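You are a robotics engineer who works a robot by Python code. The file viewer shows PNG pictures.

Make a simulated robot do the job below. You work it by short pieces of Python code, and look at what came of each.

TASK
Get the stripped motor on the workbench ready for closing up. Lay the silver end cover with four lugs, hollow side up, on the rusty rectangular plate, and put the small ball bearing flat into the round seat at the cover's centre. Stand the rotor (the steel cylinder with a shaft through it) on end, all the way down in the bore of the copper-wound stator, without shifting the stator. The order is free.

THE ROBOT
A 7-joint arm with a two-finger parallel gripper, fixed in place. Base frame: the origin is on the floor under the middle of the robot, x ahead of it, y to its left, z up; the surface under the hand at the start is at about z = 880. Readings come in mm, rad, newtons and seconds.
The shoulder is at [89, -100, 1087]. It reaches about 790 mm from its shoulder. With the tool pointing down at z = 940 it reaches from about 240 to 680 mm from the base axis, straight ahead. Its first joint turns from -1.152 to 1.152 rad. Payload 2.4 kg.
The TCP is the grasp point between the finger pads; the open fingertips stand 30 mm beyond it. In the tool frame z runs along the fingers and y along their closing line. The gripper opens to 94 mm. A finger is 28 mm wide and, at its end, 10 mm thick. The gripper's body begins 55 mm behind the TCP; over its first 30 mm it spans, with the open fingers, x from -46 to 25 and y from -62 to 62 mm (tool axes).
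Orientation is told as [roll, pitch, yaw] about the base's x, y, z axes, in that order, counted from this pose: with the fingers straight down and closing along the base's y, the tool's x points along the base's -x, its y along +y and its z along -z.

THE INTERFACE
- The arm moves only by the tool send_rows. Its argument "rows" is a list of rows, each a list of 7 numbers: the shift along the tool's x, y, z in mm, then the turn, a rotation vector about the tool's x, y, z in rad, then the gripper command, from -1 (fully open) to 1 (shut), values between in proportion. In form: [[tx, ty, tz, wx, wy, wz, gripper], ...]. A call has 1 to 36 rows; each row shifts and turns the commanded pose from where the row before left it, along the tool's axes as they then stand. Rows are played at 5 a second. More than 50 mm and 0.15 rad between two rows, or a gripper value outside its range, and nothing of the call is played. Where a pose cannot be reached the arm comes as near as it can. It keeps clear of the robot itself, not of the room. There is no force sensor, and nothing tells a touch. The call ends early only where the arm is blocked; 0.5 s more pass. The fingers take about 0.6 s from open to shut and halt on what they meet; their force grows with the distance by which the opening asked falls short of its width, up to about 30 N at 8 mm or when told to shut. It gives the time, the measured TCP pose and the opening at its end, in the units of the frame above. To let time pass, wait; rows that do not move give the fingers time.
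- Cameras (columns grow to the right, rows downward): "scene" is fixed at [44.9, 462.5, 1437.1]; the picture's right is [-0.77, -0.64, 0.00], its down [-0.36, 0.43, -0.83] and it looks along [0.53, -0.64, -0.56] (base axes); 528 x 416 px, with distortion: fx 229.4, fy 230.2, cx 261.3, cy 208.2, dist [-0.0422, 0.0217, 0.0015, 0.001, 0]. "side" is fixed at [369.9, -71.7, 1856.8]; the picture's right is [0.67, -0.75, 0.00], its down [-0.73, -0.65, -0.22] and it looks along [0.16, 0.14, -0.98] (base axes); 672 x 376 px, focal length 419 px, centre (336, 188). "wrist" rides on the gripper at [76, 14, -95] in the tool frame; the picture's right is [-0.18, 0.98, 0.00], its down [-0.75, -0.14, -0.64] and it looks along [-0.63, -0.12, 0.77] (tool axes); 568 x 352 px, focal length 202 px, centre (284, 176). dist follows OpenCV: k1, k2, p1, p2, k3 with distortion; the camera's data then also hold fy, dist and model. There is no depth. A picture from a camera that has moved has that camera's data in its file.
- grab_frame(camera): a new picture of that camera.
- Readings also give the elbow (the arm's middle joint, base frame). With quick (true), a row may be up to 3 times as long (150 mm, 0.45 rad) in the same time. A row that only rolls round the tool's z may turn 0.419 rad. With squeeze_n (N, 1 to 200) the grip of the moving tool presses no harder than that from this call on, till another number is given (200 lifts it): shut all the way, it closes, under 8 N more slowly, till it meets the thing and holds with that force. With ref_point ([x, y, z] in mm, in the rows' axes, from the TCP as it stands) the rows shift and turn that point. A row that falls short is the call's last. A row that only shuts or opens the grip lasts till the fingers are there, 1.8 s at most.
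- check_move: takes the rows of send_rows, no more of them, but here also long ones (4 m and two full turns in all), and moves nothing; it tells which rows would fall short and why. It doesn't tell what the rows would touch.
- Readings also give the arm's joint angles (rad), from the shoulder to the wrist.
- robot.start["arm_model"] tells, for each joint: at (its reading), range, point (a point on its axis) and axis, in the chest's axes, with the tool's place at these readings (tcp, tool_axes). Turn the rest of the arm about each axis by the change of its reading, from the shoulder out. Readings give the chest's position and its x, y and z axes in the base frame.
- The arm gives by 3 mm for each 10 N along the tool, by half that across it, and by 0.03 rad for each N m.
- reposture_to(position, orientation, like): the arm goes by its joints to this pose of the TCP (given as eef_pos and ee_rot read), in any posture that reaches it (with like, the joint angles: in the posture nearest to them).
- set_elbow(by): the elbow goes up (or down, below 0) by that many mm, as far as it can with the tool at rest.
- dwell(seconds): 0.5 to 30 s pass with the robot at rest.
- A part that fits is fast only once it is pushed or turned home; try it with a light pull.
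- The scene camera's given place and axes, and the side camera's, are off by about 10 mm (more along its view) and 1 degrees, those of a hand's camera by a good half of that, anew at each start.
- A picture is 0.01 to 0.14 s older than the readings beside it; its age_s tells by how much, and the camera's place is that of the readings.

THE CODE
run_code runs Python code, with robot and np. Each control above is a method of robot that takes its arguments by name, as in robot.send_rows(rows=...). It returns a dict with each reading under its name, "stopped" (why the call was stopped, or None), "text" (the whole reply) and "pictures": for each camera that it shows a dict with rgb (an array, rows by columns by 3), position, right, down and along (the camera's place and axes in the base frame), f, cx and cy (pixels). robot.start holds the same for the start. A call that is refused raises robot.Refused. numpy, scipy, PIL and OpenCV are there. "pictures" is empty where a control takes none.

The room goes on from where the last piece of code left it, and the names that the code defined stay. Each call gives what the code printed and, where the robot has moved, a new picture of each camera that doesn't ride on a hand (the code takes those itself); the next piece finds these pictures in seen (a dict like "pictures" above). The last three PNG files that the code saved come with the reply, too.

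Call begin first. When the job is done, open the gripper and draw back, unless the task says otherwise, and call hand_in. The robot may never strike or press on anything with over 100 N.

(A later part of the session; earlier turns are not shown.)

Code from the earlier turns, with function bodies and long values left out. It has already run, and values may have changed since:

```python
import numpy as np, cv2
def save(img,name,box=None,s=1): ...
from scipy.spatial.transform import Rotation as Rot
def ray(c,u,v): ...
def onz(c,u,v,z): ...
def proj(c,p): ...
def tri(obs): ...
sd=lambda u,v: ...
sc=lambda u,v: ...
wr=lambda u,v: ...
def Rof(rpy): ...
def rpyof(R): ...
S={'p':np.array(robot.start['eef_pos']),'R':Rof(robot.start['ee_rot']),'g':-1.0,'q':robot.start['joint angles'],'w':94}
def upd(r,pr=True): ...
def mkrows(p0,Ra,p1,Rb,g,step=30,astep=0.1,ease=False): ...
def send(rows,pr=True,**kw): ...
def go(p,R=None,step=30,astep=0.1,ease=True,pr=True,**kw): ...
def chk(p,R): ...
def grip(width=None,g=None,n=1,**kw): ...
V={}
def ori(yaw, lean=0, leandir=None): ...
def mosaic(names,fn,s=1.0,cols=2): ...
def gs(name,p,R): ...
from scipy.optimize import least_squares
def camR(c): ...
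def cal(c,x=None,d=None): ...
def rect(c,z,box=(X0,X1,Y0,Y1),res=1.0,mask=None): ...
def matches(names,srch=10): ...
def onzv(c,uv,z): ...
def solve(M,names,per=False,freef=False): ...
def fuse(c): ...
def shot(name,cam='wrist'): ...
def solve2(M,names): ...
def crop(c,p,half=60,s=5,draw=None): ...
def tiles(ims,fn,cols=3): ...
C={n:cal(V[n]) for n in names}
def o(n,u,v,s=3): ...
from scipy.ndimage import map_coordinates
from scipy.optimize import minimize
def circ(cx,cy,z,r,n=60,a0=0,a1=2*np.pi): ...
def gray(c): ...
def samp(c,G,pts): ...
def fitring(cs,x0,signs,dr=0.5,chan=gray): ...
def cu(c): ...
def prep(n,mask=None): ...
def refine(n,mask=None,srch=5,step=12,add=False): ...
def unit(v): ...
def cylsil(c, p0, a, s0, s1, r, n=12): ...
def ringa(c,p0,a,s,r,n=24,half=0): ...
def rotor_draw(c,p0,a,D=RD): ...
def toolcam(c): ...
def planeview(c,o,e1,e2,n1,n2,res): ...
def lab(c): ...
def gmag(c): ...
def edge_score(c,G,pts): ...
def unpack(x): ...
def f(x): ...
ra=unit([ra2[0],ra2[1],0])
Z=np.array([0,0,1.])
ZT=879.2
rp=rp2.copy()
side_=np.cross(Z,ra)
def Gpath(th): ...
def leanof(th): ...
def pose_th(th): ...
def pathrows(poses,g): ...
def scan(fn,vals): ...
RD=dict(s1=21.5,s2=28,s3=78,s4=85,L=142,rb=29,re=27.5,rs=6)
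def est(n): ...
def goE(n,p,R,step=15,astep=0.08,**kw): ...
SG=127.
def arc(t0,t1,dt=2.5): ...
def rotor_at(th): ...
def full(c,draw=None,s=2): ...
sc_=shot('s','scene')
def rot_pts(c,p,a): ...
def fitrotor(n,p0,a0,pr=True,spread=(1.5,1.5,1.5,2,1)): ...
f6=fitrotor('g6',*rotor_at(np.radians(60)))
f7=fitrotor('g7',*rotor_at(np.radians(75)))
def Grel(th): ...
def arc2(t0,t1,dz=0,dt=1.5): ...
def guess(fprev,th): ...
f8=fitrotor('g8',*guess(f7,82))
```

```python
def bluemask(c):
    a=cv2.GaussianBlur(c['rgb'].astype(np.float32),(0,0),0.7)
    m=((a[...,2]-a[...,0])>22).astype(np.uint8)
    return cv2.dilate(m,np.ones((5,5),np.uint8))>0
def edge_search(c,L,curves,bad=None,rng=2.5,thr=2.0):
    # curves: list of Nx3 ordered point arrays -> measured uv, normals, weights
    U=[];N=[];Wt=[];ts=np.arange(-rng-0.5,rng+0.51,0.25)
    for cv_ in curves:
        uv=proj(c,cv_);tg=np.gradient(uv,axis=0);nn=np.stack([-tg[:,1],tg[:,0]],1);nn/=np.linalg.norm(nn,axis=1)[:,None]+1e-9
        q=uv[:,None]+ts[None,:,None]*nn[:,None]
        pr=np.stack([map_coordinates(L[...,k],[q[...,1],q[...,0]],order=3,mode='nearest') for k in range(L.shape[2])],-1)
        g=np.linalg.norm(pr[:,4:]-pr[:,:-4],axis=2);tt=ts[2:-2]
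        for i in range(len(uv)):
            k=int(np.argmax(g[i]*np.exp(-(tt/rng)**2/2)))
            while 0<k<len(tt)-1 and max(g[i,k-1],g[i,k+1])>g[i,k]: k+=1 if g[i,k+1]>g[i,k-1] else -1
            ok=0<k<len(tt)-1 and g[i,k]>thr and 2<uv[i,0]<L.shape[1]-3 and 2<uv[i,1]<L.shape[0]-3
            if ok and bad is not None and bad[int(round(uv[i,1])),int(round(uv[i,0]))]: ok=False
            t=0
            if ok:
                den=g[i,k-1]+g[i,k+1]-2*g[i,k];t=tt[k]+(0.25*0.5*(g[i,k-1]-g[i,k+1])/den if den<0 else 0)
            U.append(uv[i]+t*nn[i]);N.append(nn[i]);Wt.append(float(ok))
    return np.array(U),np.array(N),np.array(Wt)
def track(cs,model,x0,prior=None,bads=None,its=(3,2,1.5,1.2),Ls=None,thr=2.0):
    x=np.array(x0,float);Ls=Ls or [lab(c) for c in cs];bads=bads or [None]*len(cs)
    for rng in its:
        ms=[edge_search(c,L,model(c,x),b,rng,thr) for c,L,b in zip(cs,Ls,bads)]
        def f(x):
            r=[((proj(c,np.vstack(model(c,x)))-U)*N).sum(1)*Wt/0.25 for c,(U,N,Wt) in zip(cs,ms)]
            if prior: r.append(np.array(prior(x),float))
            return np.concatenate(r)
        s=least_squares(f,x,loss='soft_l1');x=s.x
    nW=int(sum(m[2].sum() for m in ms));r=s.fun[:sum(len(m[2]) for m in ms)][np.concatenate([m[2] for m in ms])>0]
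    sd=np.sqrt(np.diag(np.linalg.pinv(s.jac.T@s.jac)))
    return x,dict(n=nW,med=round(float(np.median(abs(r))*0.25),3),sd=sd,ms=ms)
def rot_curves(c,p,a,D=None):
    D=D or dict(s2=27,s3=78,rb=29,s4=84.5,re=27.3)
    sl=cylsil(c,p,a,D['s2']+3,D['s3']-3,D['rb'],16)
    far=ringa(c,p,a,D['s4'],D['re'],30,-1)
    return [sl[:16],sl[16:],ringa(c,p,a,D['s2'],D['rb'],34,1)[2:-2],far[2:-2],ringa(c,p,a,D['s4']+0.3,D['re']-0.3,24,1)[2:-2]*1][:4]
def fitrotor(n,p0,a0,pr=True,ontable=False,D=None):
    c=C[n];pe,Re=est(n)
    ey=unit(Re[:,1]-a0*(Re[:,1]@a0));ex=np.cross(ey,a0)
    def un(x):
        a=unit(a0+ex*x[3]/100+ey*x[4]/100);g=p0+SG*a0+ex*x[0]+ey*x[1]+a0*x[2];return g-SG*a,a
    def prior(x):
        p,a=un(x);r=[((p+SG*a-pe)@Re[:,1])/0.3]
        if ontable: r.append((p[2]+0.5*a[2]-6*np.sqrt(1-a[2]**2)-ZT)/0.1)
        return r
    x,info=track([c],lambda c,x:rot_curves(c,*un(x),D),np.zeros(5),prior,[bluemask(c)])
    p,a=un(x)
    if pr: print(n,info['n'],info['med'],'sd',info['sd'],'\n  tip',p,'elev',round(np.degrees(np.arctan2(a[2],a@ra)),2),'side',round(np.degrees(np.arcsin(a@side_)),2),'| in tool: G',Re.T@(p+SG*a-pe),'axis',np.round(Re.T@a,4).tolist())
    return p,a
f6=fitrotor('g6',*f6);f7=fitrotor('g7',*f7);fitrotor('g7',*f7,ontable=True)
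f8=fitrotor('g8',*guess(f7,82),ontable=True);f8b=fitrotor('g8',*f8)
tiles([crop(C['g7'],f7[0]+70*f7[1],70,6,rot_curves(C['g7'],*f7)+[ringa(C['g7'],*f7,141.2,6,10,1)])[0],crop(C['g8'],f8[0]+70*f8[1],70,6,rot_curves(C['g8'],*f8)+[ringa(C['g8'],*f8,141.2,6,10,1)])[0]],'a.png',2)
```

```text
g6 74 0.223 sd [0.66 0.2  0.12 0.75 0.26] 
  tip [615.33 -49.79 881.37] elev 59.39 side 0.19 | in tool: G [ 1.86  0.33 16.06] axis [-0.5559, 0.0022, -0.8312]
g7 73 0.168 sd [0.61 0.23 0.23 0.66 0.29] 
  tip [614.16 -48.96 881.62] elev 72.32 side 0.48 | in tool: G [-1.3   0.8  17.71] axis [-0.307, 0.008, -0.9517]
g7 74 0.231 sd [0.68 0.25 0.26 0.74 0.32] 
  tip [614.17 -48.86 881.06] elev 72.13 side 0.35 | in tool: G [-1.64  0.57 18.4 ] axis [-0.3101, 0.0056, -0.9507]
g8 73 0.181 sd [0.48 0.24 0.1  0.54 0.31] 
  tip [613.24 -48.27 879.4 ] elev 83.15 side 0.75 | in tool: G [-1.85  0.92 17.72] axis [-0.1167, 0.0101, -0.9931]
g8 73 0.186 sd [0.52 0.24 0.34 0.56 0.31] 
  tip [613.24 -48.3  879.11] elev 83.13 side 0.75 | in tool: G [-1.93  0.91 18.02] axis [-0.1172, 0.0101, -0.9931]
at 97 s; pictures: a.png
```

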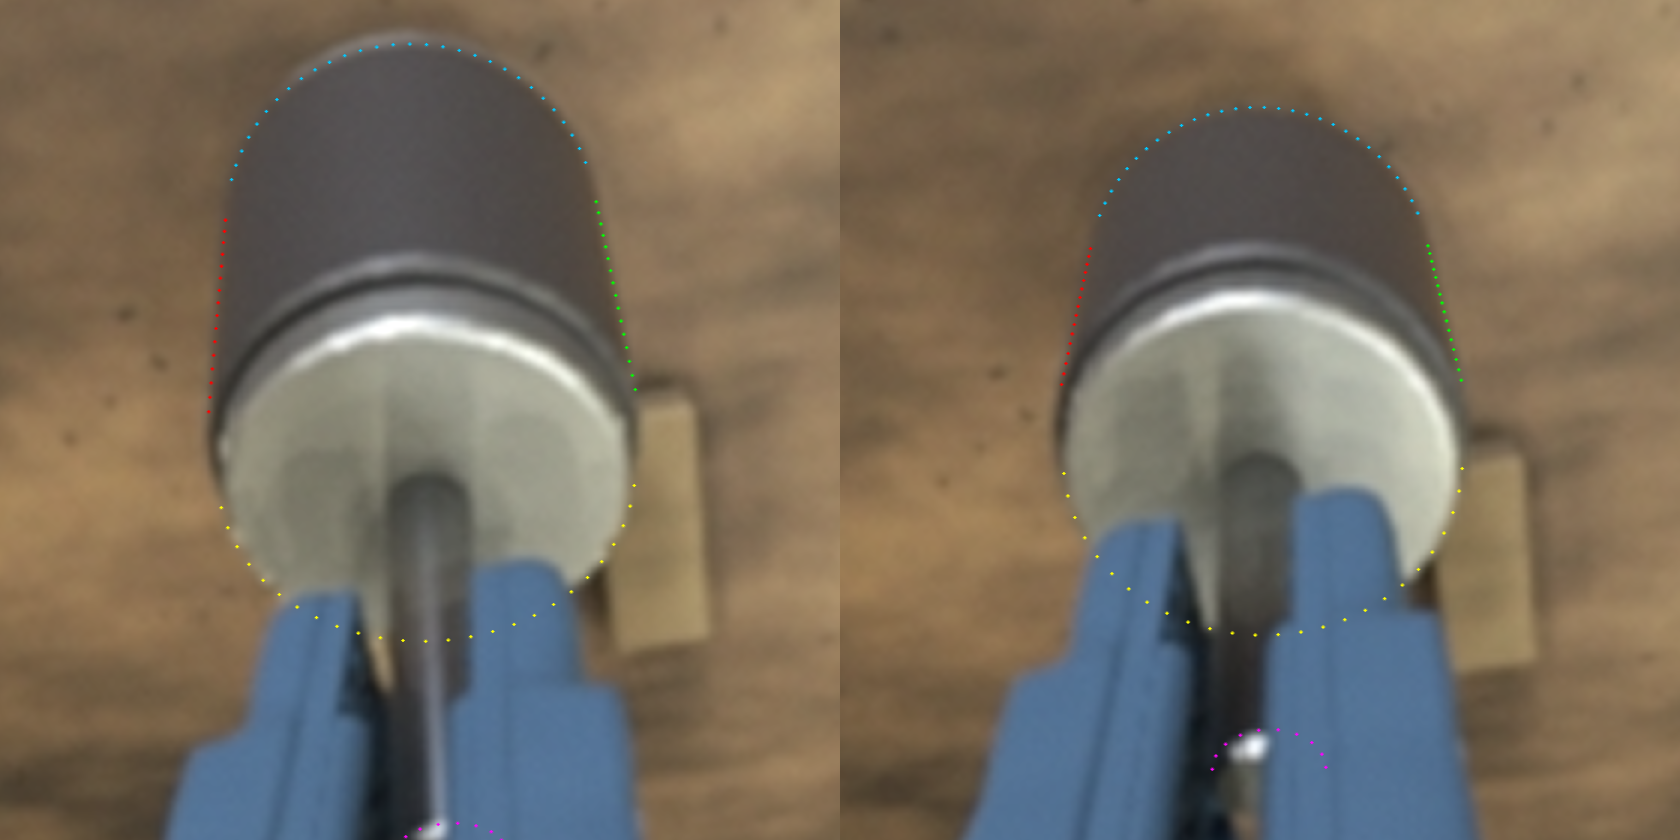

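```python
arc2(82.8,90,dt=1.0)
shot('g9');refine('g9');f9=fitrotor('g9',*guess(f8,90),ontable=True);f9b=fitrotor('g9',*f9)
def extra(c,p,a): return [ringa(c,p,a,141.2,6,10,1),ringa(c,p,a,85,6,10,1),ringa(c,p,a,78,29,24,1),ringa(c,p,a,85,27.0,24,1)]
tiles([crop(C['g9'],f9[0]+80*f9[1],70,6)[0],crop(C['g9'],f9[0]+80*f9[1],70,6,rot_curves(C['g9'],*f9)+extra(C['g9'],*f9))[0]],'a.png',2)
```

```text
t 99.1 p [611.1, -45.7, 1023.6] rpy [-0.001, -0.001, -0.783] w 11.9 q [0.288, -0.272, 0.789, 1.196, -0.002, 1.154, 0.768] elb [350.3, -41.6, 1306.8]  
g9 852 d [-0.06  0.3  -0.06 -0.07 -0.53  0.09] med 0.09 tcp [ 611.24  -45.65 1024.38]
g9 69 0.155 sd [0.49 0.25 0.13 0.55 0.32] 
  tip [613.2  -47.7  878.69] elev 89.59 side 0.33 | in tool: G [-3.68  0.65 18.7 ] axis [-0.0099, 0.0062, -0.9999]
g9 70 0.206 sd [0.47 0.24 0.4  0.5  0.31] 
  tip [613.38 -48.19 876.83] elev 89.81 side 0.53 | in tool: G [-3.67  0.88 20.57] axis [-0.0061, 0.0098, -0.9999]
at 99 s; pictures: scene, side, a.png
```

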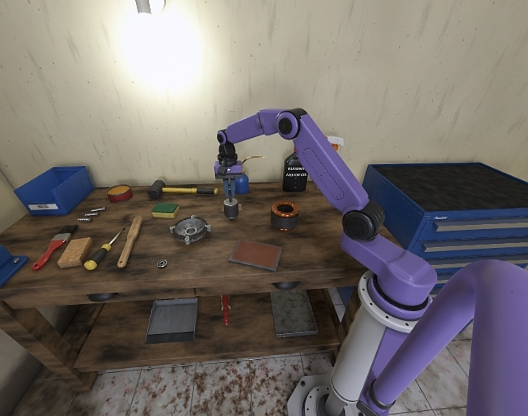

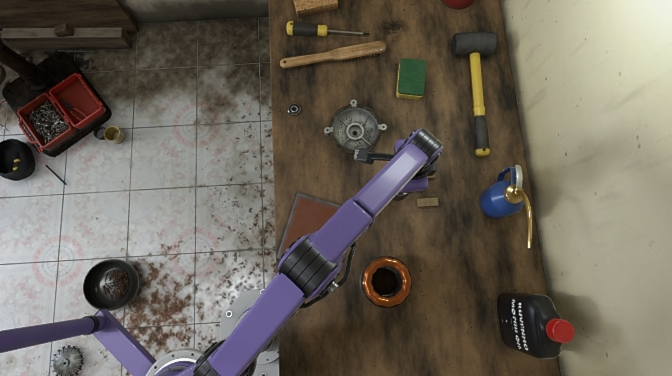

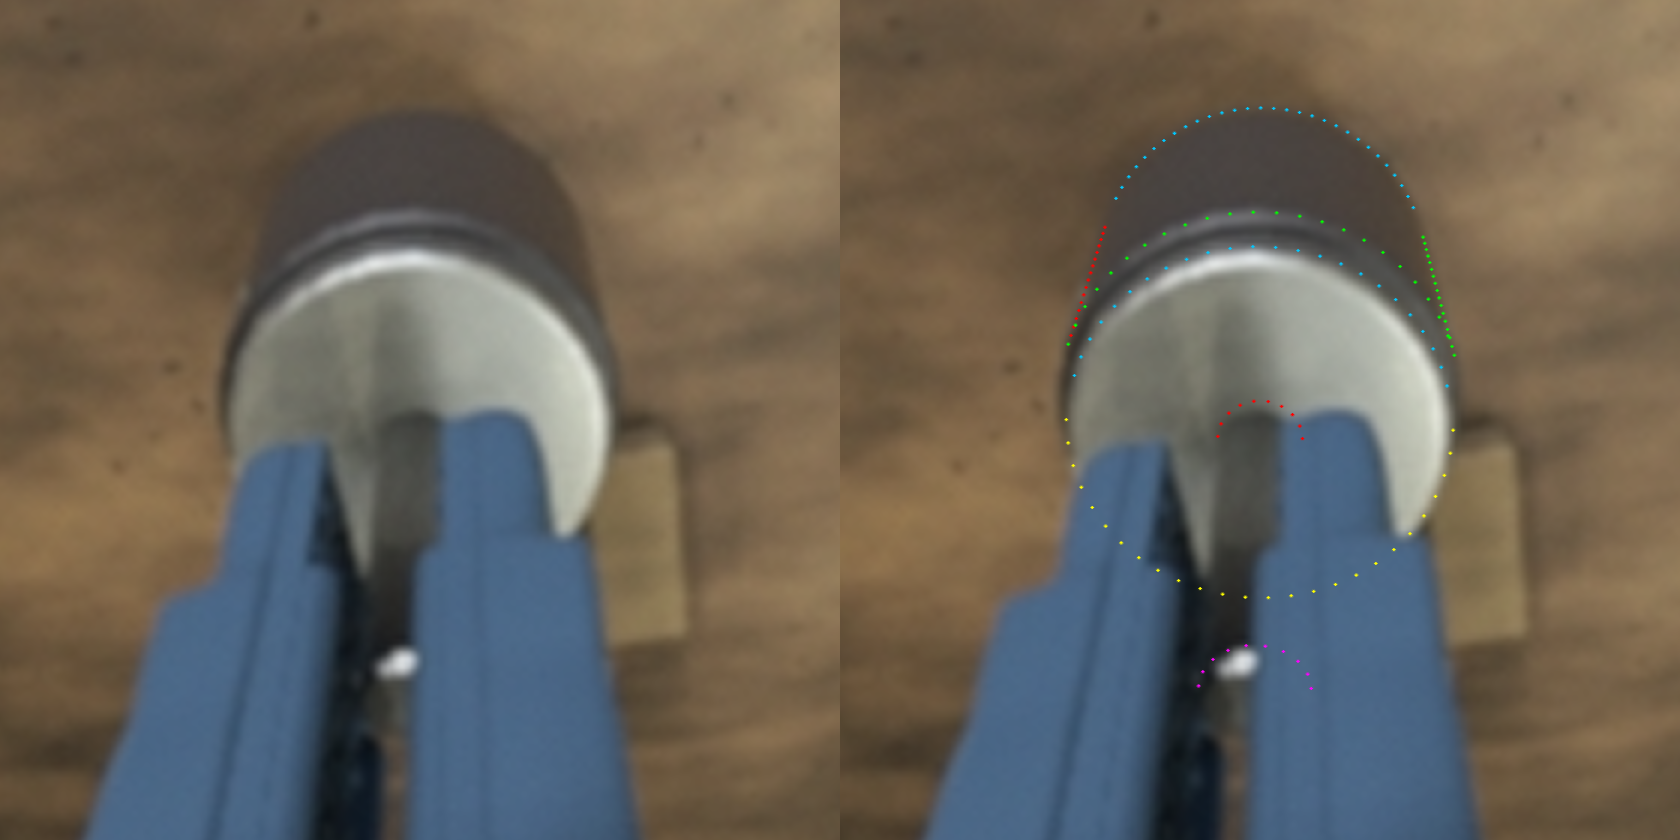

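```python
ims=[]
for n in ['r4','r3']:
    c=C[n];v_=c['position']-(rp+60*ra);v_=unit(v_-ra*(v_@ra));f_=np.cross(ra,v_)
    im=planeview(c,rp-10*ra-40*f_,ra,f_,160*9,80*9,1/9)
    for s_ in range(0,150,10): im[::6,(s_+10)*9]=255
    for r_ in (-29,-27,0,27,29): im[(r_+40)*9,::12]=255
    ims.append(im)
tiles(ims,'a.png',1)
def m(c,x):
    p=rp+x[0]*side_+x[1]*Z
    sl=cylsil(c,p,ra,31,74,x[2],16);ss=cylsil(c,p,ra,108,138,x[3],12)
    return [sl[:16],sl[16:],ss[:12],ss[12:]]
x,info=track([C[n] for n in ['r1','r2','r3','r4','w7','g0','g1','w9','w5']],m,[0,0,29,6]);print(x,info['sd'],info['med'])
```

```text
[-0.03  0.25 29.06  6.21] [0.01 0.04 0.02 0.02] 0.174
at 99 s; pictures: a.png
```

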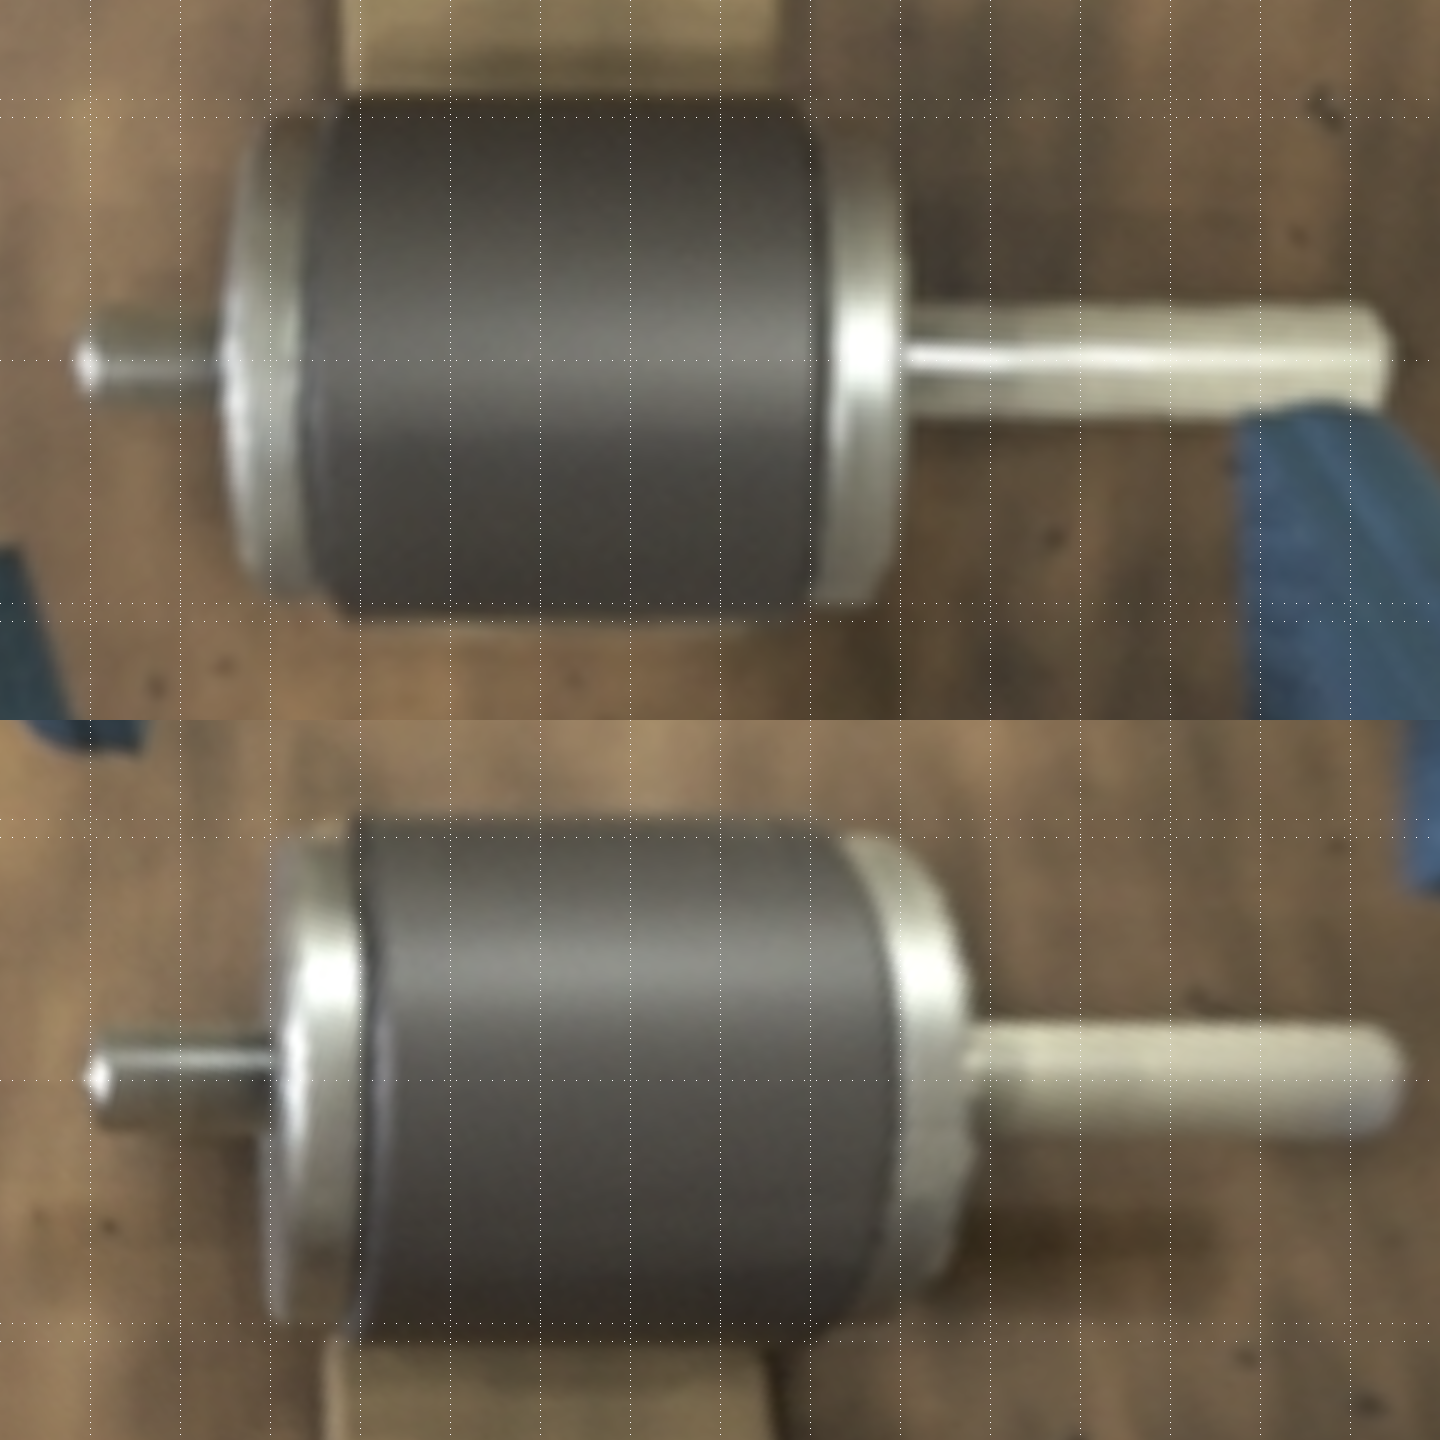

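```python
def rot_curves(c,p,a,D=None):
    sl=cylsil(c,p,a,31,75,29.05,16)
    far=ringa(c,p,a,85.0,27.0,30,-1)
    top=ringa(c,p,a,77.7,29,30,-1)
    root=ringa(c,p,a,85.5,6,14,1)
    return [sl[:16],sl[16:],ringa(c,p,a,28.3,29.05,34,1)[2:-2],far[3:-3],root[2:-2],root[2:-2],root[2:-2]]
def fitrotor(n,p0,a0,pr=True,ontable=False,D=None,gz=None):
    c=C[n];pe,Re=est(n)
    ey=unit(Re[:,1]-a0*(Re[:,1]@a0));ex=np.cross(ey,a0)
    def un(x):
        a=unit(a0+ex*x[3]/100+ey*x[4]/100);g=p0+SG*a0+ex*x[0]+ey*x[1]+a0*x[2];return g-SG*a,a
    def prior(x):
        p,a=un(x);r=[((p+SG*a-pe)@Re[:,1])/0.3,(a@Re[:,1])/0.004]
        if ontable: r.append((p[2]+0.5*a[2]-6*np.sqrt(max(0,1-a[2]**2))-ZT)/0.05)
        if gz: r.append(((p+SG*a-pe)@Re[:,2]-gz)/0.05)
        return r
    bm=bluemask(c)
    x,info=track([c],lambda c,x:rot_curves(c,*un(x),D),np.zeros(5),prior,[bm])
    p,a=un(x)
    if pr: print(n,info['n'],info['med'],'sd',info['sd'],'\n  tip',p,'elev',round(np.degrees(np.arctan2(a[2],a@ra)),2),'side',round(np.degrees(np.arcsin(a@side_)),2),'| in tool: G',Re.T@(p+SG*a-pe),'axis',np.round(Re.T@a,4).tolist())
    return p,a
f8=fitrotor('g8',*f8,ontable=True);fitrotor('g8',*f8)
f9=fitrotor('g9',*f9,ontable=True);fitrotor('g9',*f9)
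def extra(c,p,a): return [ringa(c,p,a,141.2,5.6,10,1),ringa(c,p,a,78,28.7,24,1),ringa(c,p,a,85.2,26.6,24,1)]
tiles([crop(C[n],f[0]+80*f[1],70,6,rot_curves(C[n],*f)+extra(C[n],*f))[0] for n,f in (('g8',f8),('g9',f9))],'a.png',2)
```

```text
g8 102 0.169 sd [0.12 0.13 0.05 0.17 0.18] 
  tip [612.77 -47.01 879.57] elev 81.68 side 0.0 | in tool: G [-3.87 -0.17 17.97] axis [-0.1423, -0.003, -0.9898]
g8 99 0.163 sd [0.3  0.14 0.32 0.26 0.18] 
  tip [612.7  -47.   879.29] elev 81.52 side 0.05 | in tool: G [-4.15 -0.11 18.3 ] axis [-0.1449, -0.0021, -0.9894]
g9 81 0.139 sd [0.13 0.17 0.05 0.17 0.21] 
  tip [612.69 -46.79 878.87] elev 88.34 side -0.05 | in tool: G [-5.47  0.1  18.57] axis [-0.0319, -0.0003, -0.9995]
g9 81 0.133 sd [0.34 0.18 0.46 0.29 0.21] 
  tip [612.69 -46.8  878.65] elev 88.27 side -0.05 | in tool: G [-5.62  0.08 18.8 ] axis [-0.0331, -0.0004, -0.9995]
at 99 s; pictures: a.png
```

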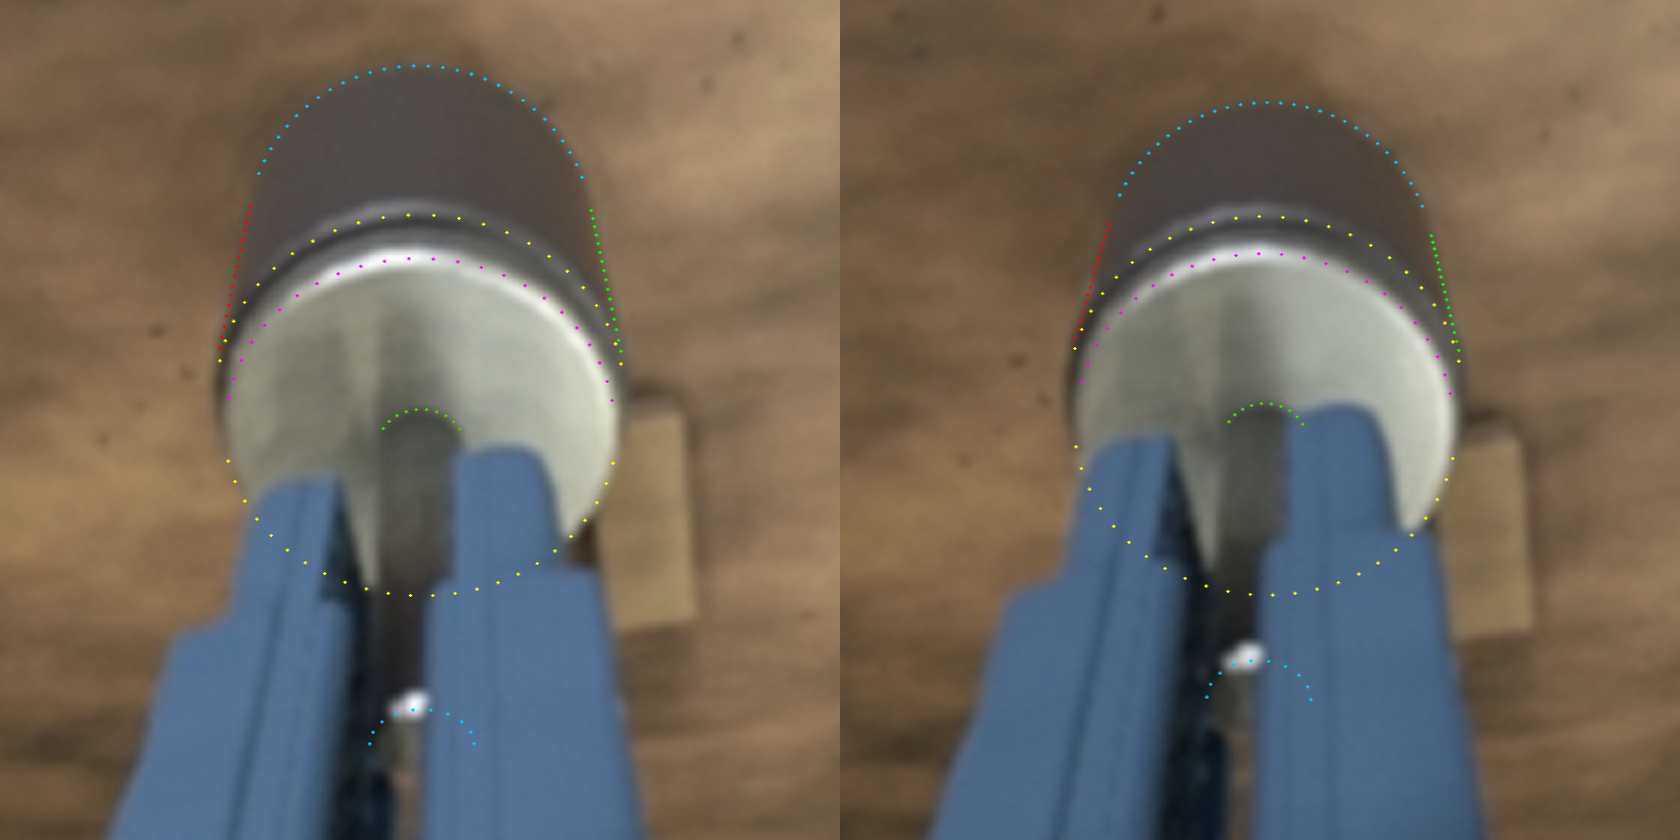

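```python
grip(g=1,squeeze_n=200,n=2)
upd(robot.dwell(seconds=0.5))
def inhand(n,f):
    pe,Re=est(n);return Re.T@(f[0]-pe),Re.T@f[1]
def fromhand(n,h):
    pe,Re=est(n);return pe+Re@h[0],Re@h[1]
def rel(dp,step=10,R=None,**kw):
    return send(mkrows(S['p'],S['R'],S['p']+np.array(dp,float),S['R'] if R is None else R,S['g'],step,0.06,True),**kw)
H=inhand('g9',f9)
rel([0,0,12],3)
upd(robot.dwell(seconds=1))
shot('h0');refine('h0');h0=fitrotor('h0',*fromhand('h0',H))
upd(robot.dwell(seconds=3))
shot('h1');refine('h1');h1=fitrotor('h1',*fromhand('h1',H))
tiles([crop(C[n],f[0]+80*f[1],70,6,rot_curves(C[n],*f)+extra(C[n],*f))[0] for n,f in (('h0',h0),('h1',h1))],'a.png',2)
```

```text
t 100.1 p [611.2, -45.6, 1023.5] rpy [-0.001, 0.003, -0.782] w 11.8 q [0.286, -0.271, 0.792, 1.19, 0.002, 1.161, 0.766] elb [352.3, -40.9, 1307.7]  
t 100.6 p [611.2, -45.6, 1023.5] rpy [-0.001, 0.003, -0.782] w 11.8 q [0.286, -0.271, 0.792, 1.19, 0.002, 1.161, 0.766] elb [354.7, -39.7, 1307.6]  
t 102.1 p [612.0, -45.8, 1034.3] rpy [-0.001, 0.006, -0.783] w 11.8 q [0.283, -0.264, 0.784, 1.164, 0.003, 1.196, 0.763] elb [352.3, -41.8, 1306.3]  
t 103.1 p [611.9, -46.0, 1034.0] rpy [-0.001, 0.004, -0.783] w 11.8 q [0.283, -0.264, 0.784, 1.166, 0.003, 1.194, 0.763] elb [352.3, -41.8, 1306.3]  
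h0 899 d [ 0.18  0.07  0.21 -0.03 -1.9  -0.4 ] med 0.09 tcp [ 612.28  -46.2  1034.6 ]
h0 85 0.17 sd [0.33 0.17 0.43 0.29 0.21] 
  tip [613.44 -47.2  888.61] elev 88.09 side -0.06 | in tool: G [-5.84 -0.02 19.04] axis [-0.0298, -0.0009, -0.9996]
t 106.1 p [611.9, -46.0, 1034.0] rpy [-0.001, 0.004, -0.783] w 11.8 q [0.283, -0.264, 0.784, 1.166, 0.003, 1.194, 0.763] elb [352.3, -41.8, 1306.3]  
h1 899 d [ 0.23  0.07  0.24  0.12 -1.73 -0.38] med 0.09 tcp [ 612.32  -46.21 1034.57]
h1 85 0.143 sd [0.33 0.17 0.45 0.29 0.21] 
  tip [613.51 -47.27 888.78] elev 88.22 side -0.04 | in tool: G [-5.6   0.01 18.84] axis [-0.0272, -0.0006, -0.9996]
at 106 s; pictures: scene, side, a.png
```

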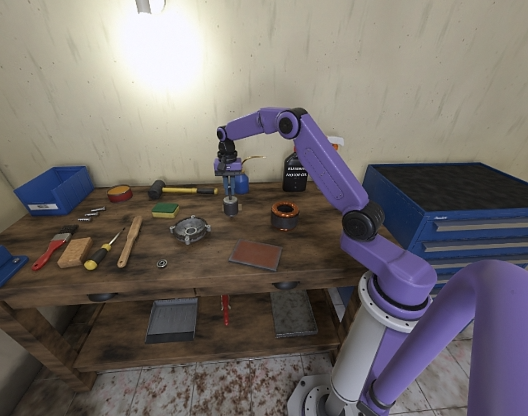

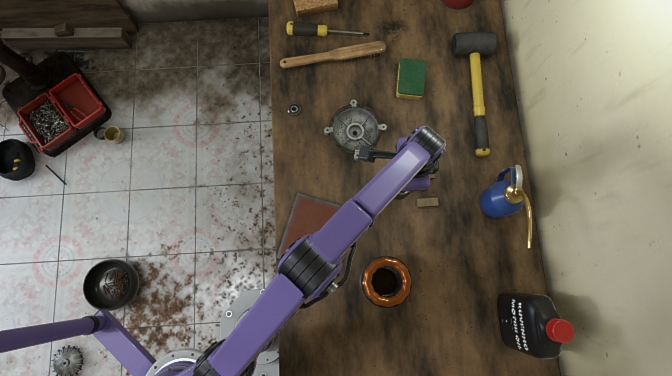

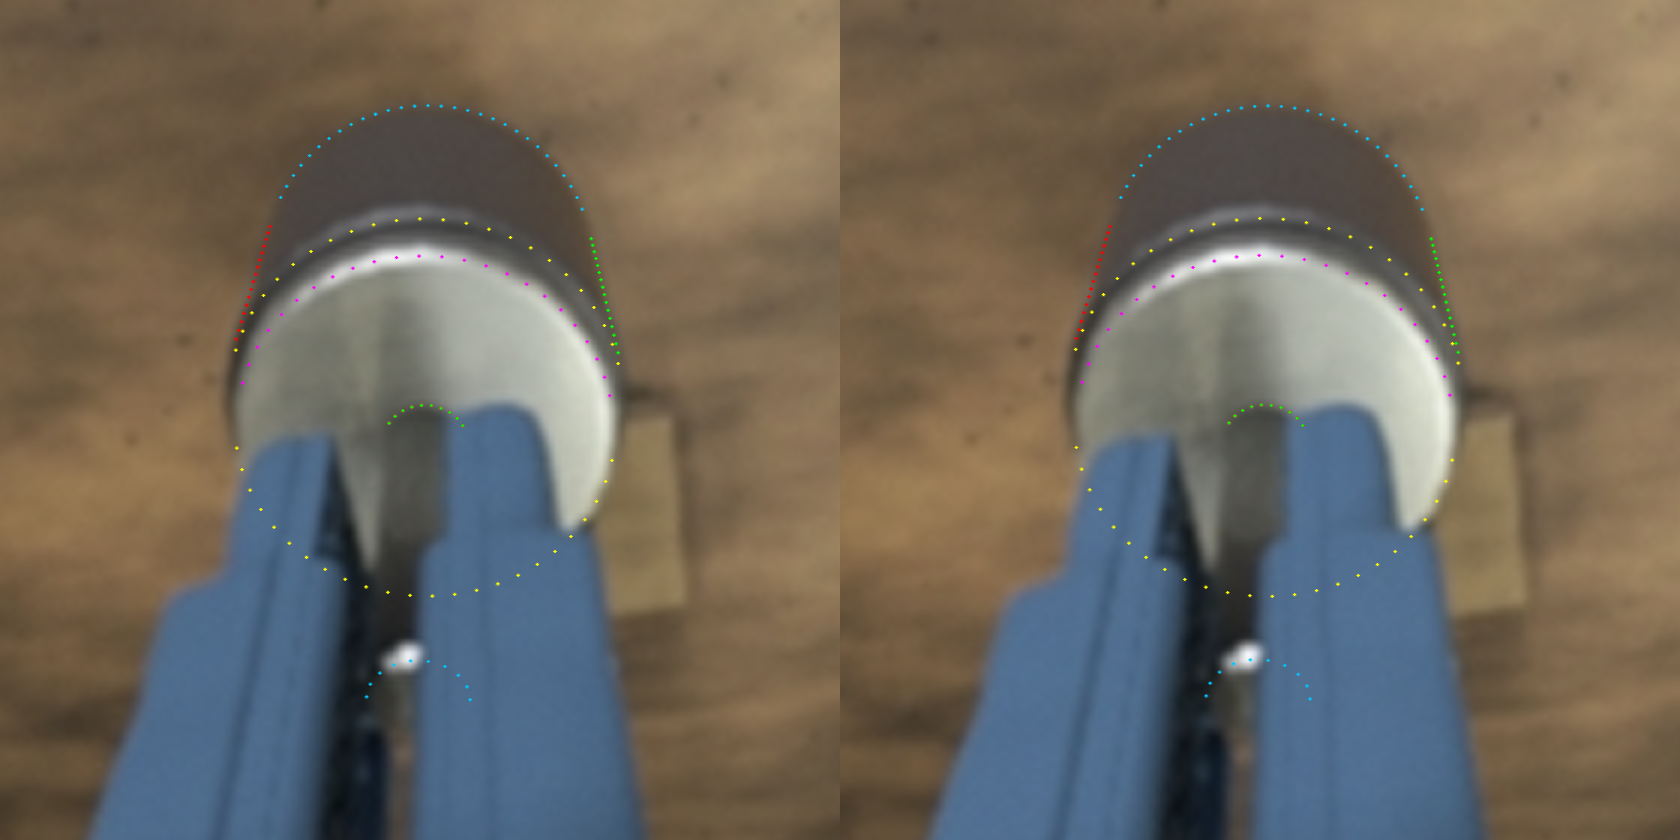

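```python
H=inhand('h1',h1)
def bright(c,g=0.5):
    cc=dict(c);cc['rgb']=(255*(c['rgb']/255.)**g).astype(np.uint8);return cc
ims=[rect(bright(C[n]),940,(432-65,432+65,-163-65,-163+65),0.25)[0] for n in ['w18','w17','w9']]
for im in ims:
    for r_ in (31,55): 
        for t in np.linspace(0,6.28,40): cv2.circle(im,(int((65+0.4+r_*np.cos(t))*4),int((65+0.07+r_*np.sin(t))*4)),1,(0,255,0),-1)
def m(c,x):
    p=np.array([x[0],x[1],0]);sl=cylsil(c,p,Z,900,936,x[2],14)
    return [sl[:14],sl[14:],ringa(c,p,Z,x[3],x[2],30,1)[3:-3]]
ns=['w0','w1','w2','w9','w10','r0','g7','w19']
x,info=track([C[n] for n in ns],m,[432,-162.6,55,942]);print(x,info['sd'],info['med'],info['n'])
ims+=[cv2.resize(crop(bright(C[n],.7),[432,-163,925],87,3,m(C[n],x)+[circ(x[0],x[1],x[3],31),circ(x[0],x[1],891,x[2])])[0],(520,520)) for n in ['w1','w2','r0']]
tiles(ims,'a.png')
```

```text
[ 431.37 -161.84   54.44  943.53] [0.03 0.05 0.03 0.07] 0.285 327
at 106 s; pictures: a.png
```

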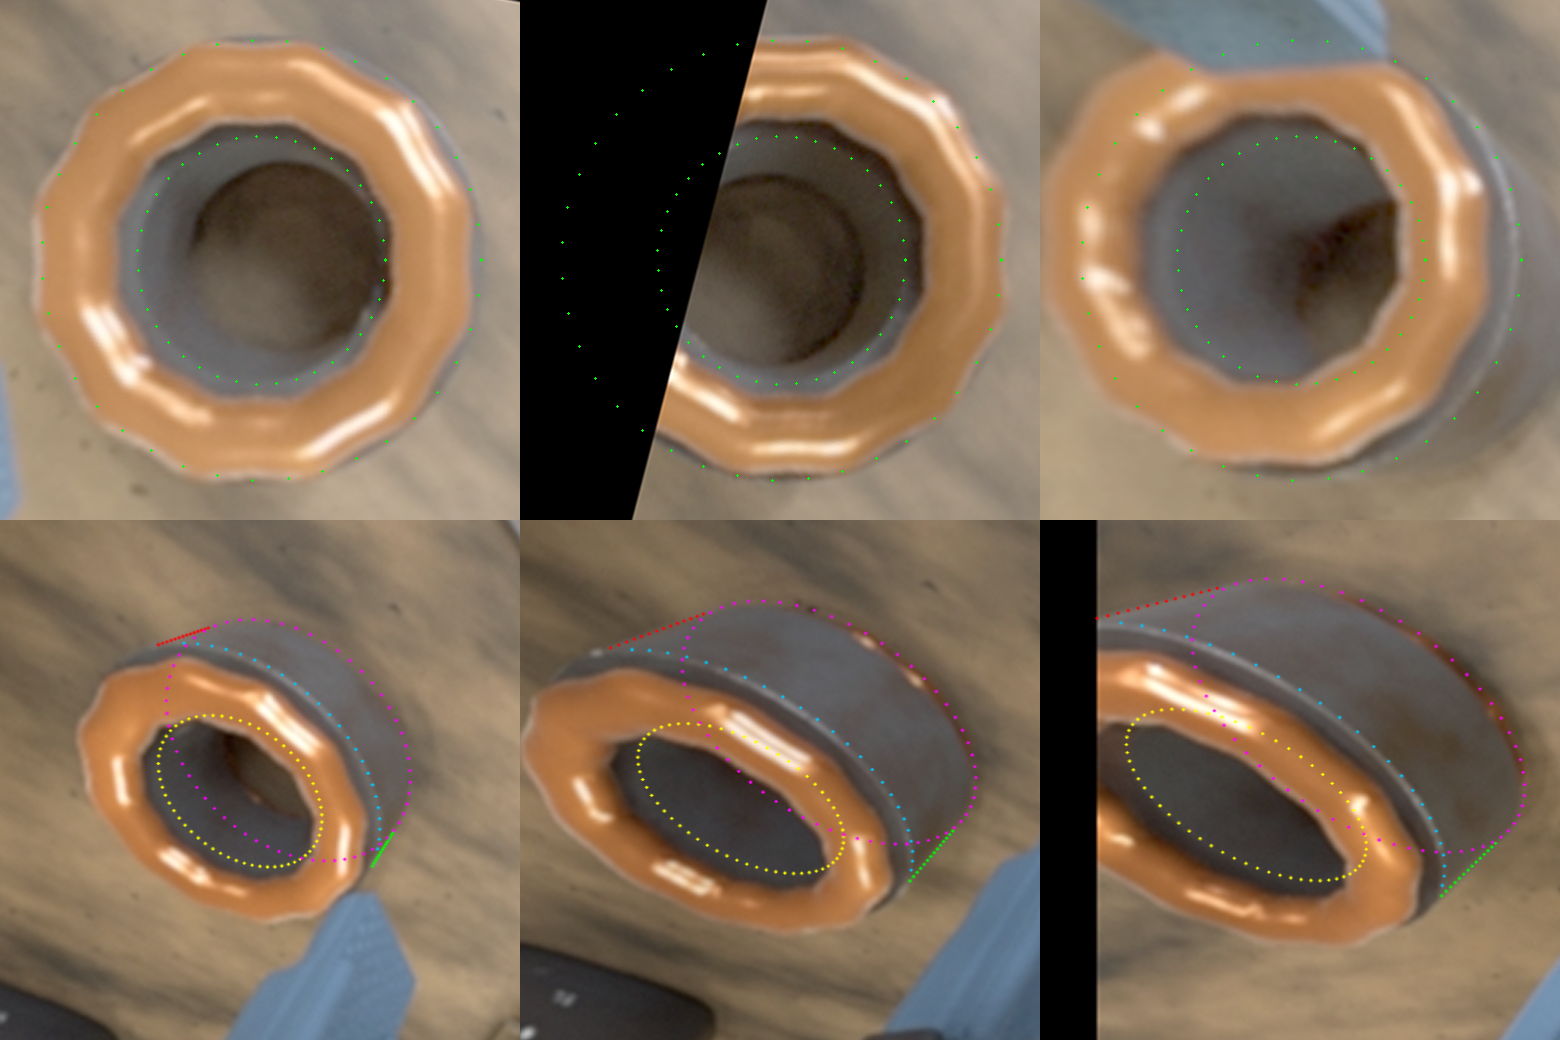

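```python
def labb(c): return lab(bright(c,0.5))
def m(c,x):
    p=np.array([x[0],x[1],0]);v_=c['position']-p;az=np.arctan2(v_[1],v_[0])+np.pi
    return [circ(x[0],x[1],x[3],x[2],50,az-2.0,az+2.0)]
for zf in (889,891,893):
    cs=[C['w18'],C['w17']]
    x,info=track(cs,m,[431.8,-162.3,30.2,zf],lambda x:[(x[3]-zf)/0.05],Ls=[labb(c) for c in cs],thr=0.8);print(x,info['sd'],info['med'],info['n'])
ims=[crop(bright(c,.5),[432,-163,920],60,6,m(c,x))[0] for c in cs]
# winding torus silhouettes in near-vertical views
def m2(c,x): return [circ(x[0],x[1],x[2],x[3],72),circ(x[0],x[1],x[2],x[4],72)]
cs=[C['w18'],C['w17'],C['w0'],C['w9'],C['w10']]
x2,info=track(cs,m2,[432,-162.5,950,31.6,52.2],bads=[bluemask(c) for c in cs]);print(x2,info['sd'],info['med'],info['n'])
def m3(c,x):
    p=np.array([x[0],x[1],0]);sl=cylsil(c,p,Z,900,936,x[2],14)
    return [sl[:14],sl[14:],ringa(c,p,Z,x[3],x[2],30,1)[3:-3]]
cs=[C[n] for n in ['w0','w1','w2','w9','w10','r0','w16']]
x3,info=track(cs,m3,[432,-162.6,55,891],bads=[bluemask(c) for c in cs]);print(x3,info['sd'],info['med'],info['n'])
tiles(ims,'a.png',2)
```

```text
[ 431.59 -161.98   30.23  889.02] [0.06 0.08 0.05 0.06] 0.28 88
[ 431.64 -162.02   29.93  891.02] [0.06 0.08 0.05 0.05] 0.248 87
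[ 431.7  -162.06   29.62  893.01] [0.05 0.07 0.04 0.05] 0.199 89
[ 432.08 -162.39  953.45   32.11   50.98] [0.03 0.04 0.1  0.04 0.04] 0.417 479
[ 431.5  -161.98   54.55  895.53] [0.03 0.05 0.04 0.11] 0.239 306
at 106 s; pictures: a.png
```

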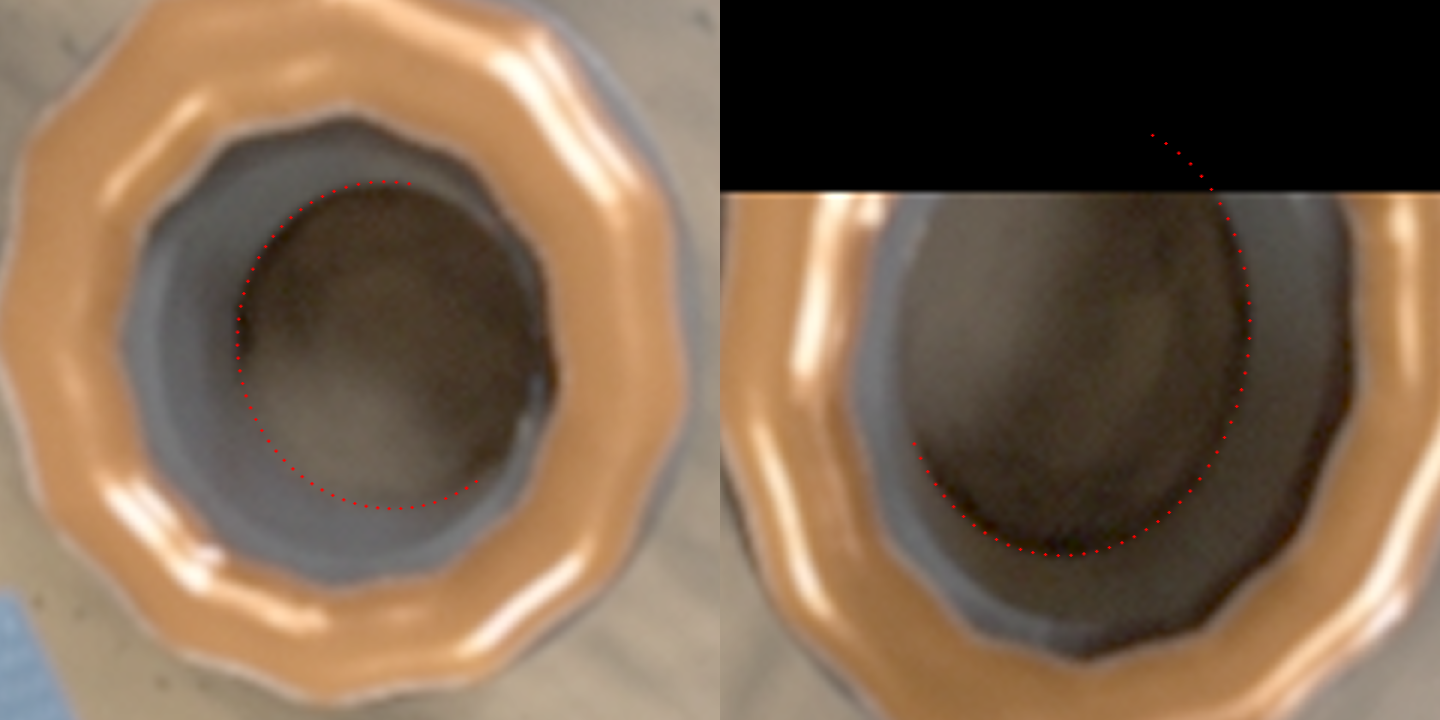

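```python
ST=np.array([431.65,-162.1])
def rot_between(a,b):
    ax=np.cross(a,b);s=np.linalg.norm(ax)
    return np.eye(3) if s<1e-9 else Rot.from_rotvec(ax/s*np.arctan2(s,a@b)).as_matrix()
def tool_for(n,tip,H):
    pe,Re=est(n);R=rot_between(Re@H[1],Z)@Re
    return np.array(tip)-R@H[0],R
p,R=tool_for('h1',[590,-60,980],H)
goE('h1',p,R,step=10)
shot('h2');refine('h2');h2=fitrotor('h2',*fromhand('h2',H))
p,R=tool_for('h2',[*ST,975],H)
goE('h2',p,R,step=12)
upd(robot.dwell(seconds=0.7))
shot('h3');refine('h3');h3=fitrotor('h3',*fromhand('h3',H))
def stat_draw(c): return [circ(*ST,953,32.1),circ(*ST,953,51.5),circ(*ST,944,30)]
tiles([crop(C['h3'],h3[0]+30*h3[1],70,6)[0],crop(C['h3'],h3[0]+30*h3[1],70,6,rot_curves(C['h3'],*h3)[:5]+stat_draw(C['h3']))[0]],'a.png',2)
```

```text
t 108.9 p [585.4, -56.3, 1126.4] rpy [0.0, -0.026, -0.783] w 11.8 q [0.283, -0.25, 0.588, 1.168, -0.019, 1.367, 0.756] elb [312.8, -44.5, 1346.8]  
h2 803 d [-0.63  0.76 -0.01  1.18  0.02 -0.88] med 0.08 tcp [ 584.93  -55.64 1125.78]
h2 83 0.086 sd [0.3  0.16 0.4  0.26 0.19] 
  tip [589.31 -59.88 980.4 ] elev 90.04 side -0.09 | in tool: G [-5.52 -0.12 18.52] axis [-0.0253, -0.0015, -0.9997]
t 112.9 p [426.4, -158.2, 1120.4] rpy [0.0, -0.027, -0.784] w 11.8 q [0.525, -0.248, 0.127, 1.869, -0.014, 1.121, 0.513] elb [177.7, -84.5, 1405.1]  
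t 113.6 p [426.7, -158.1, 1120.5] rpy [0.0, -0.026, -0.783] w 11.8 q [0.525, -0.248, 0.129, 1.869, -0.014, 1.122, 0.513] elb [177.7, -84.5, 1405.1]  
h3 590 d [-0.13  0.68 -0.77 -0.1   0.54 -0.94] med 0.1 tcp [ 427.18 -157.94 1120.51]
h3 82 0.139 sd [0.32 0.19 0.44 0.28 0.24] 
  tip [ 430.73 -161.07  974.85] elev 89.14 side -0.18 | in tool: G [-6.15 -0.1  18.85] axis [-0.0412, -0.0033, -0.9991]
at 114 s; pictures: scene, side, a.png
```

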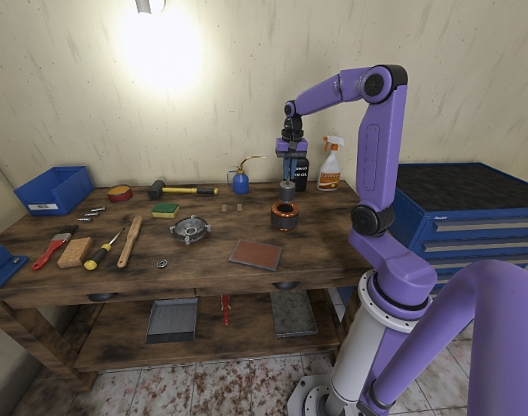

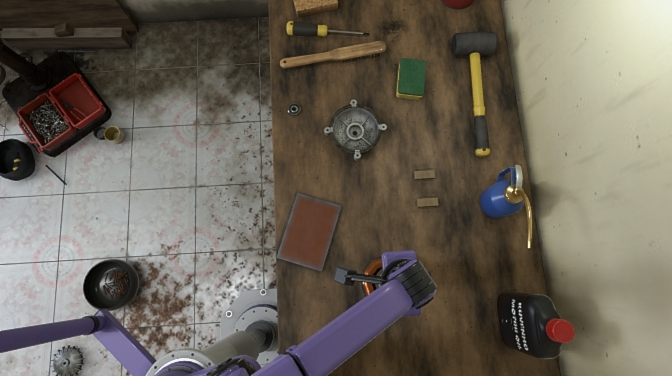

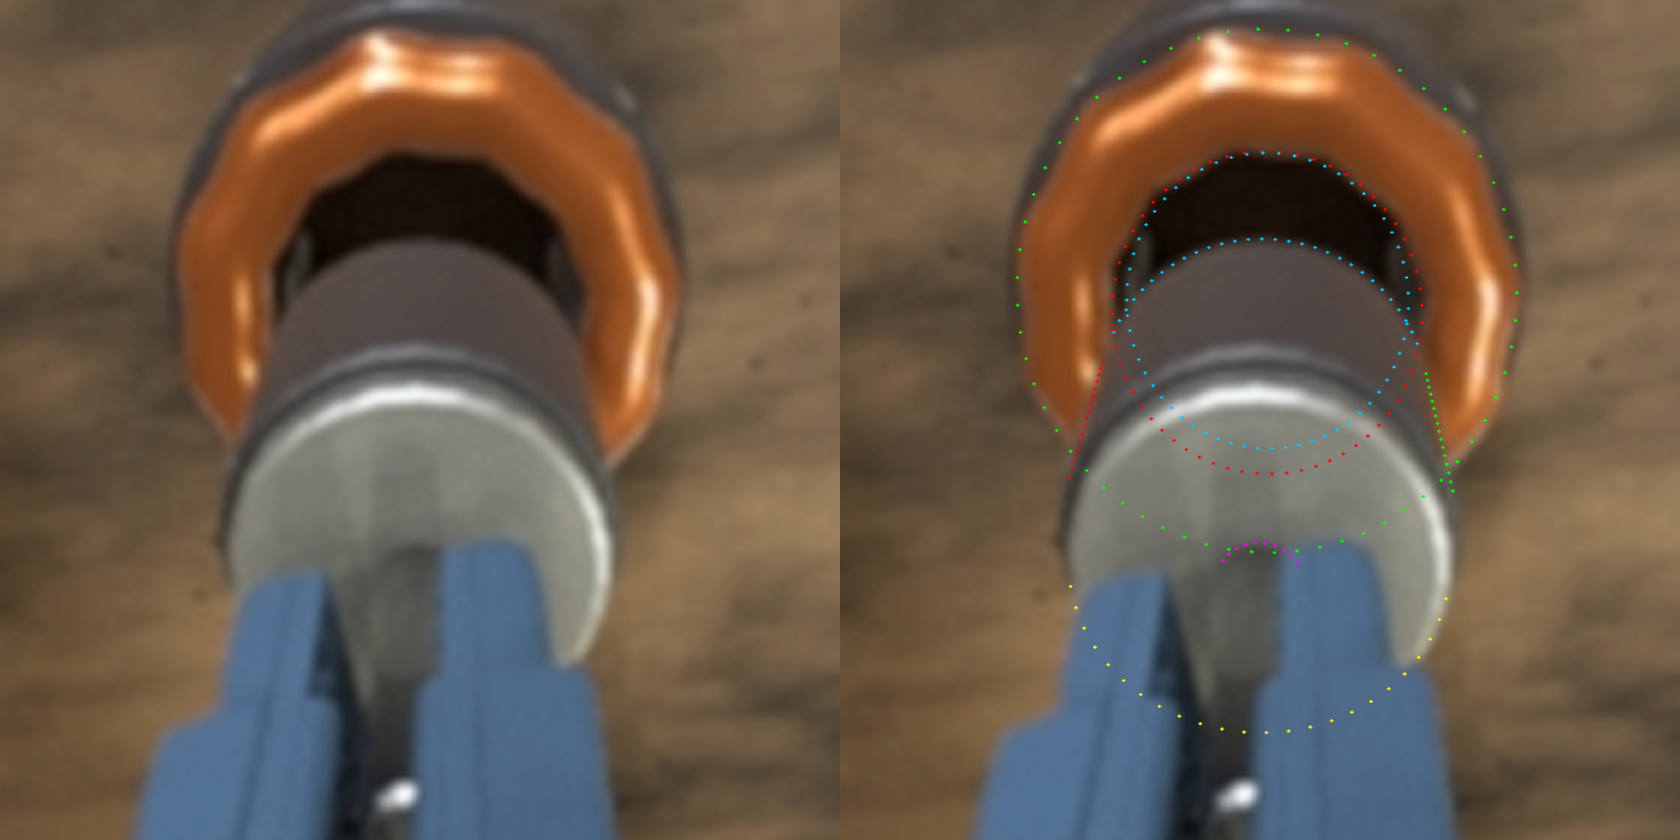

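```python
def shift(a,b,box):
    A=gray(V[a])[box[1]:box[3],box[0]:box[2]].astype(np.float32);B=gray(V[b])[box[1]-3:box[3]+3,box[0]-3:box[2]+3].astype(np.float32)
    A=cv2.resize(A,None,fx=8,fy=8,interpolation=cv2.INTER_CUBIC);B=cv2.resize(B,None,fx=8,fy=8,interpolation=cv2.INTER_CUBIC)
    r=cv2.matchTemplate(B,A,cv2.TM_CCOEFF_NORMED);k=np.unravel_index(r.argmax(),r.shape);return (k[1]/8-3,k[0]/8-3,round(float(r.max()),2))
print(proj(C['h1'],extra(C['h1'],*h1)[2][12]),proj(C['h1'],extra(C['h1'],*h1)[0][5]))
u,v_=proj(C['h1'],extra(C['h1'],*h1)[2][12])[0].astype(int);RIM=(u-20,v_-9,u+20,v_+5)
for n in ['g9','h0','h2','h3']: print(n,shift('h1',n,RIM))
aH=unit([-0.031,-0.001,-1]);H=(np.array([-5.7,0,18.7])-SG*aH,aH)
def status(n):
    p,a=fromhand(n,H);print('  tip z',round(p[2],1),'core-bottom off',(p+28*a)[:2]-ST,'core-top off',(p+78*a)[:2]-ST,'tilt mrad',a[:2]*1000,'rim shift',shift('h1',n,RIM))
status('h3')
def lower(prev,n,z,step=5):
    p,R=tool_for(prev,[*ST,z],H);goE(prev,p,R,step=step)
    upd(robot.dwell(seconds=0.5),False);shot(n);refine(n);status(n)
lower('h3','h4',945)
lower('h4','h5',930,3)
tiles([crop(C[n],[*ST,955],70,6,rot_curves(C[n],*fromhand(n,H))[:4]+stat_draw(C[n])[:2])[0] for n in ('h4','h5')],'a.png',2)
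```

```text
[[278.37  98.06]] [[276.9  165.48]]
g9 (np.float64(-0.125), np.float64(-0.25), 1.0)
h0 (np.float64(0.0), np.float64(0.0), 1.0)
h2 (np.float64(0.0), np.float64(0.0), 1.0)
h3 (np.float64(0.5), np.float64(-0.125), 0.98)
  tip z 975.0 core-bottom off [-0.37  0.18] core-top off [-0.23 -0.02] tilt mrad [ 2.88 -3.97] rim shift (np.float64(0.5), np.float64(-0.125), 0.98)
t 115.7 p [426.8, -158.2, 1090.7] rpy [0.0, -0.034, -0.784] w 11.8 q [0.522, -0.248, 0.166, 1.943, -0.021, 1.004, 0.52] elb [188.1, -88.0, 1402.7]  
h4 777 d [ 1.08  0.35 -0.64 -0.01  0.15 -0.78] med 0.07 tcp [ 427.7  -157.67 1089.94]
  tip z 944.4 core-bottom off [ 0.59 -0.19] core-top off [ 0.54 -0.11] tilt mrad [-0.88  1.48] rim shift (np.float64(0.5), np.float64(-0.125), 0.98)
t 117.9 p [426.6, -157.8, 1076.1] rpy [-0.001, -0.034, -0.784] w 11.8 q [0.522, -0.248, 0.185, 1.977, -0.021, 0.953, 0.522] elb [194.0, -86.0, 1401.8]  
h5 814 d [0.27 0.33 0.04 0.48 0.59 0.05] med 0.08 tcp [ 426.69 -157.08 1075.86]
  tip z 930.4 core-bottom off [-0.47  0.4 ] core-top off [-0.49  0.48] tilt mrad [-0.53  1.53] rim shift (np.float64(0.5), np.float64(-0.125), 0.98)
at 118 s; pictures: scene, side, a.png
```

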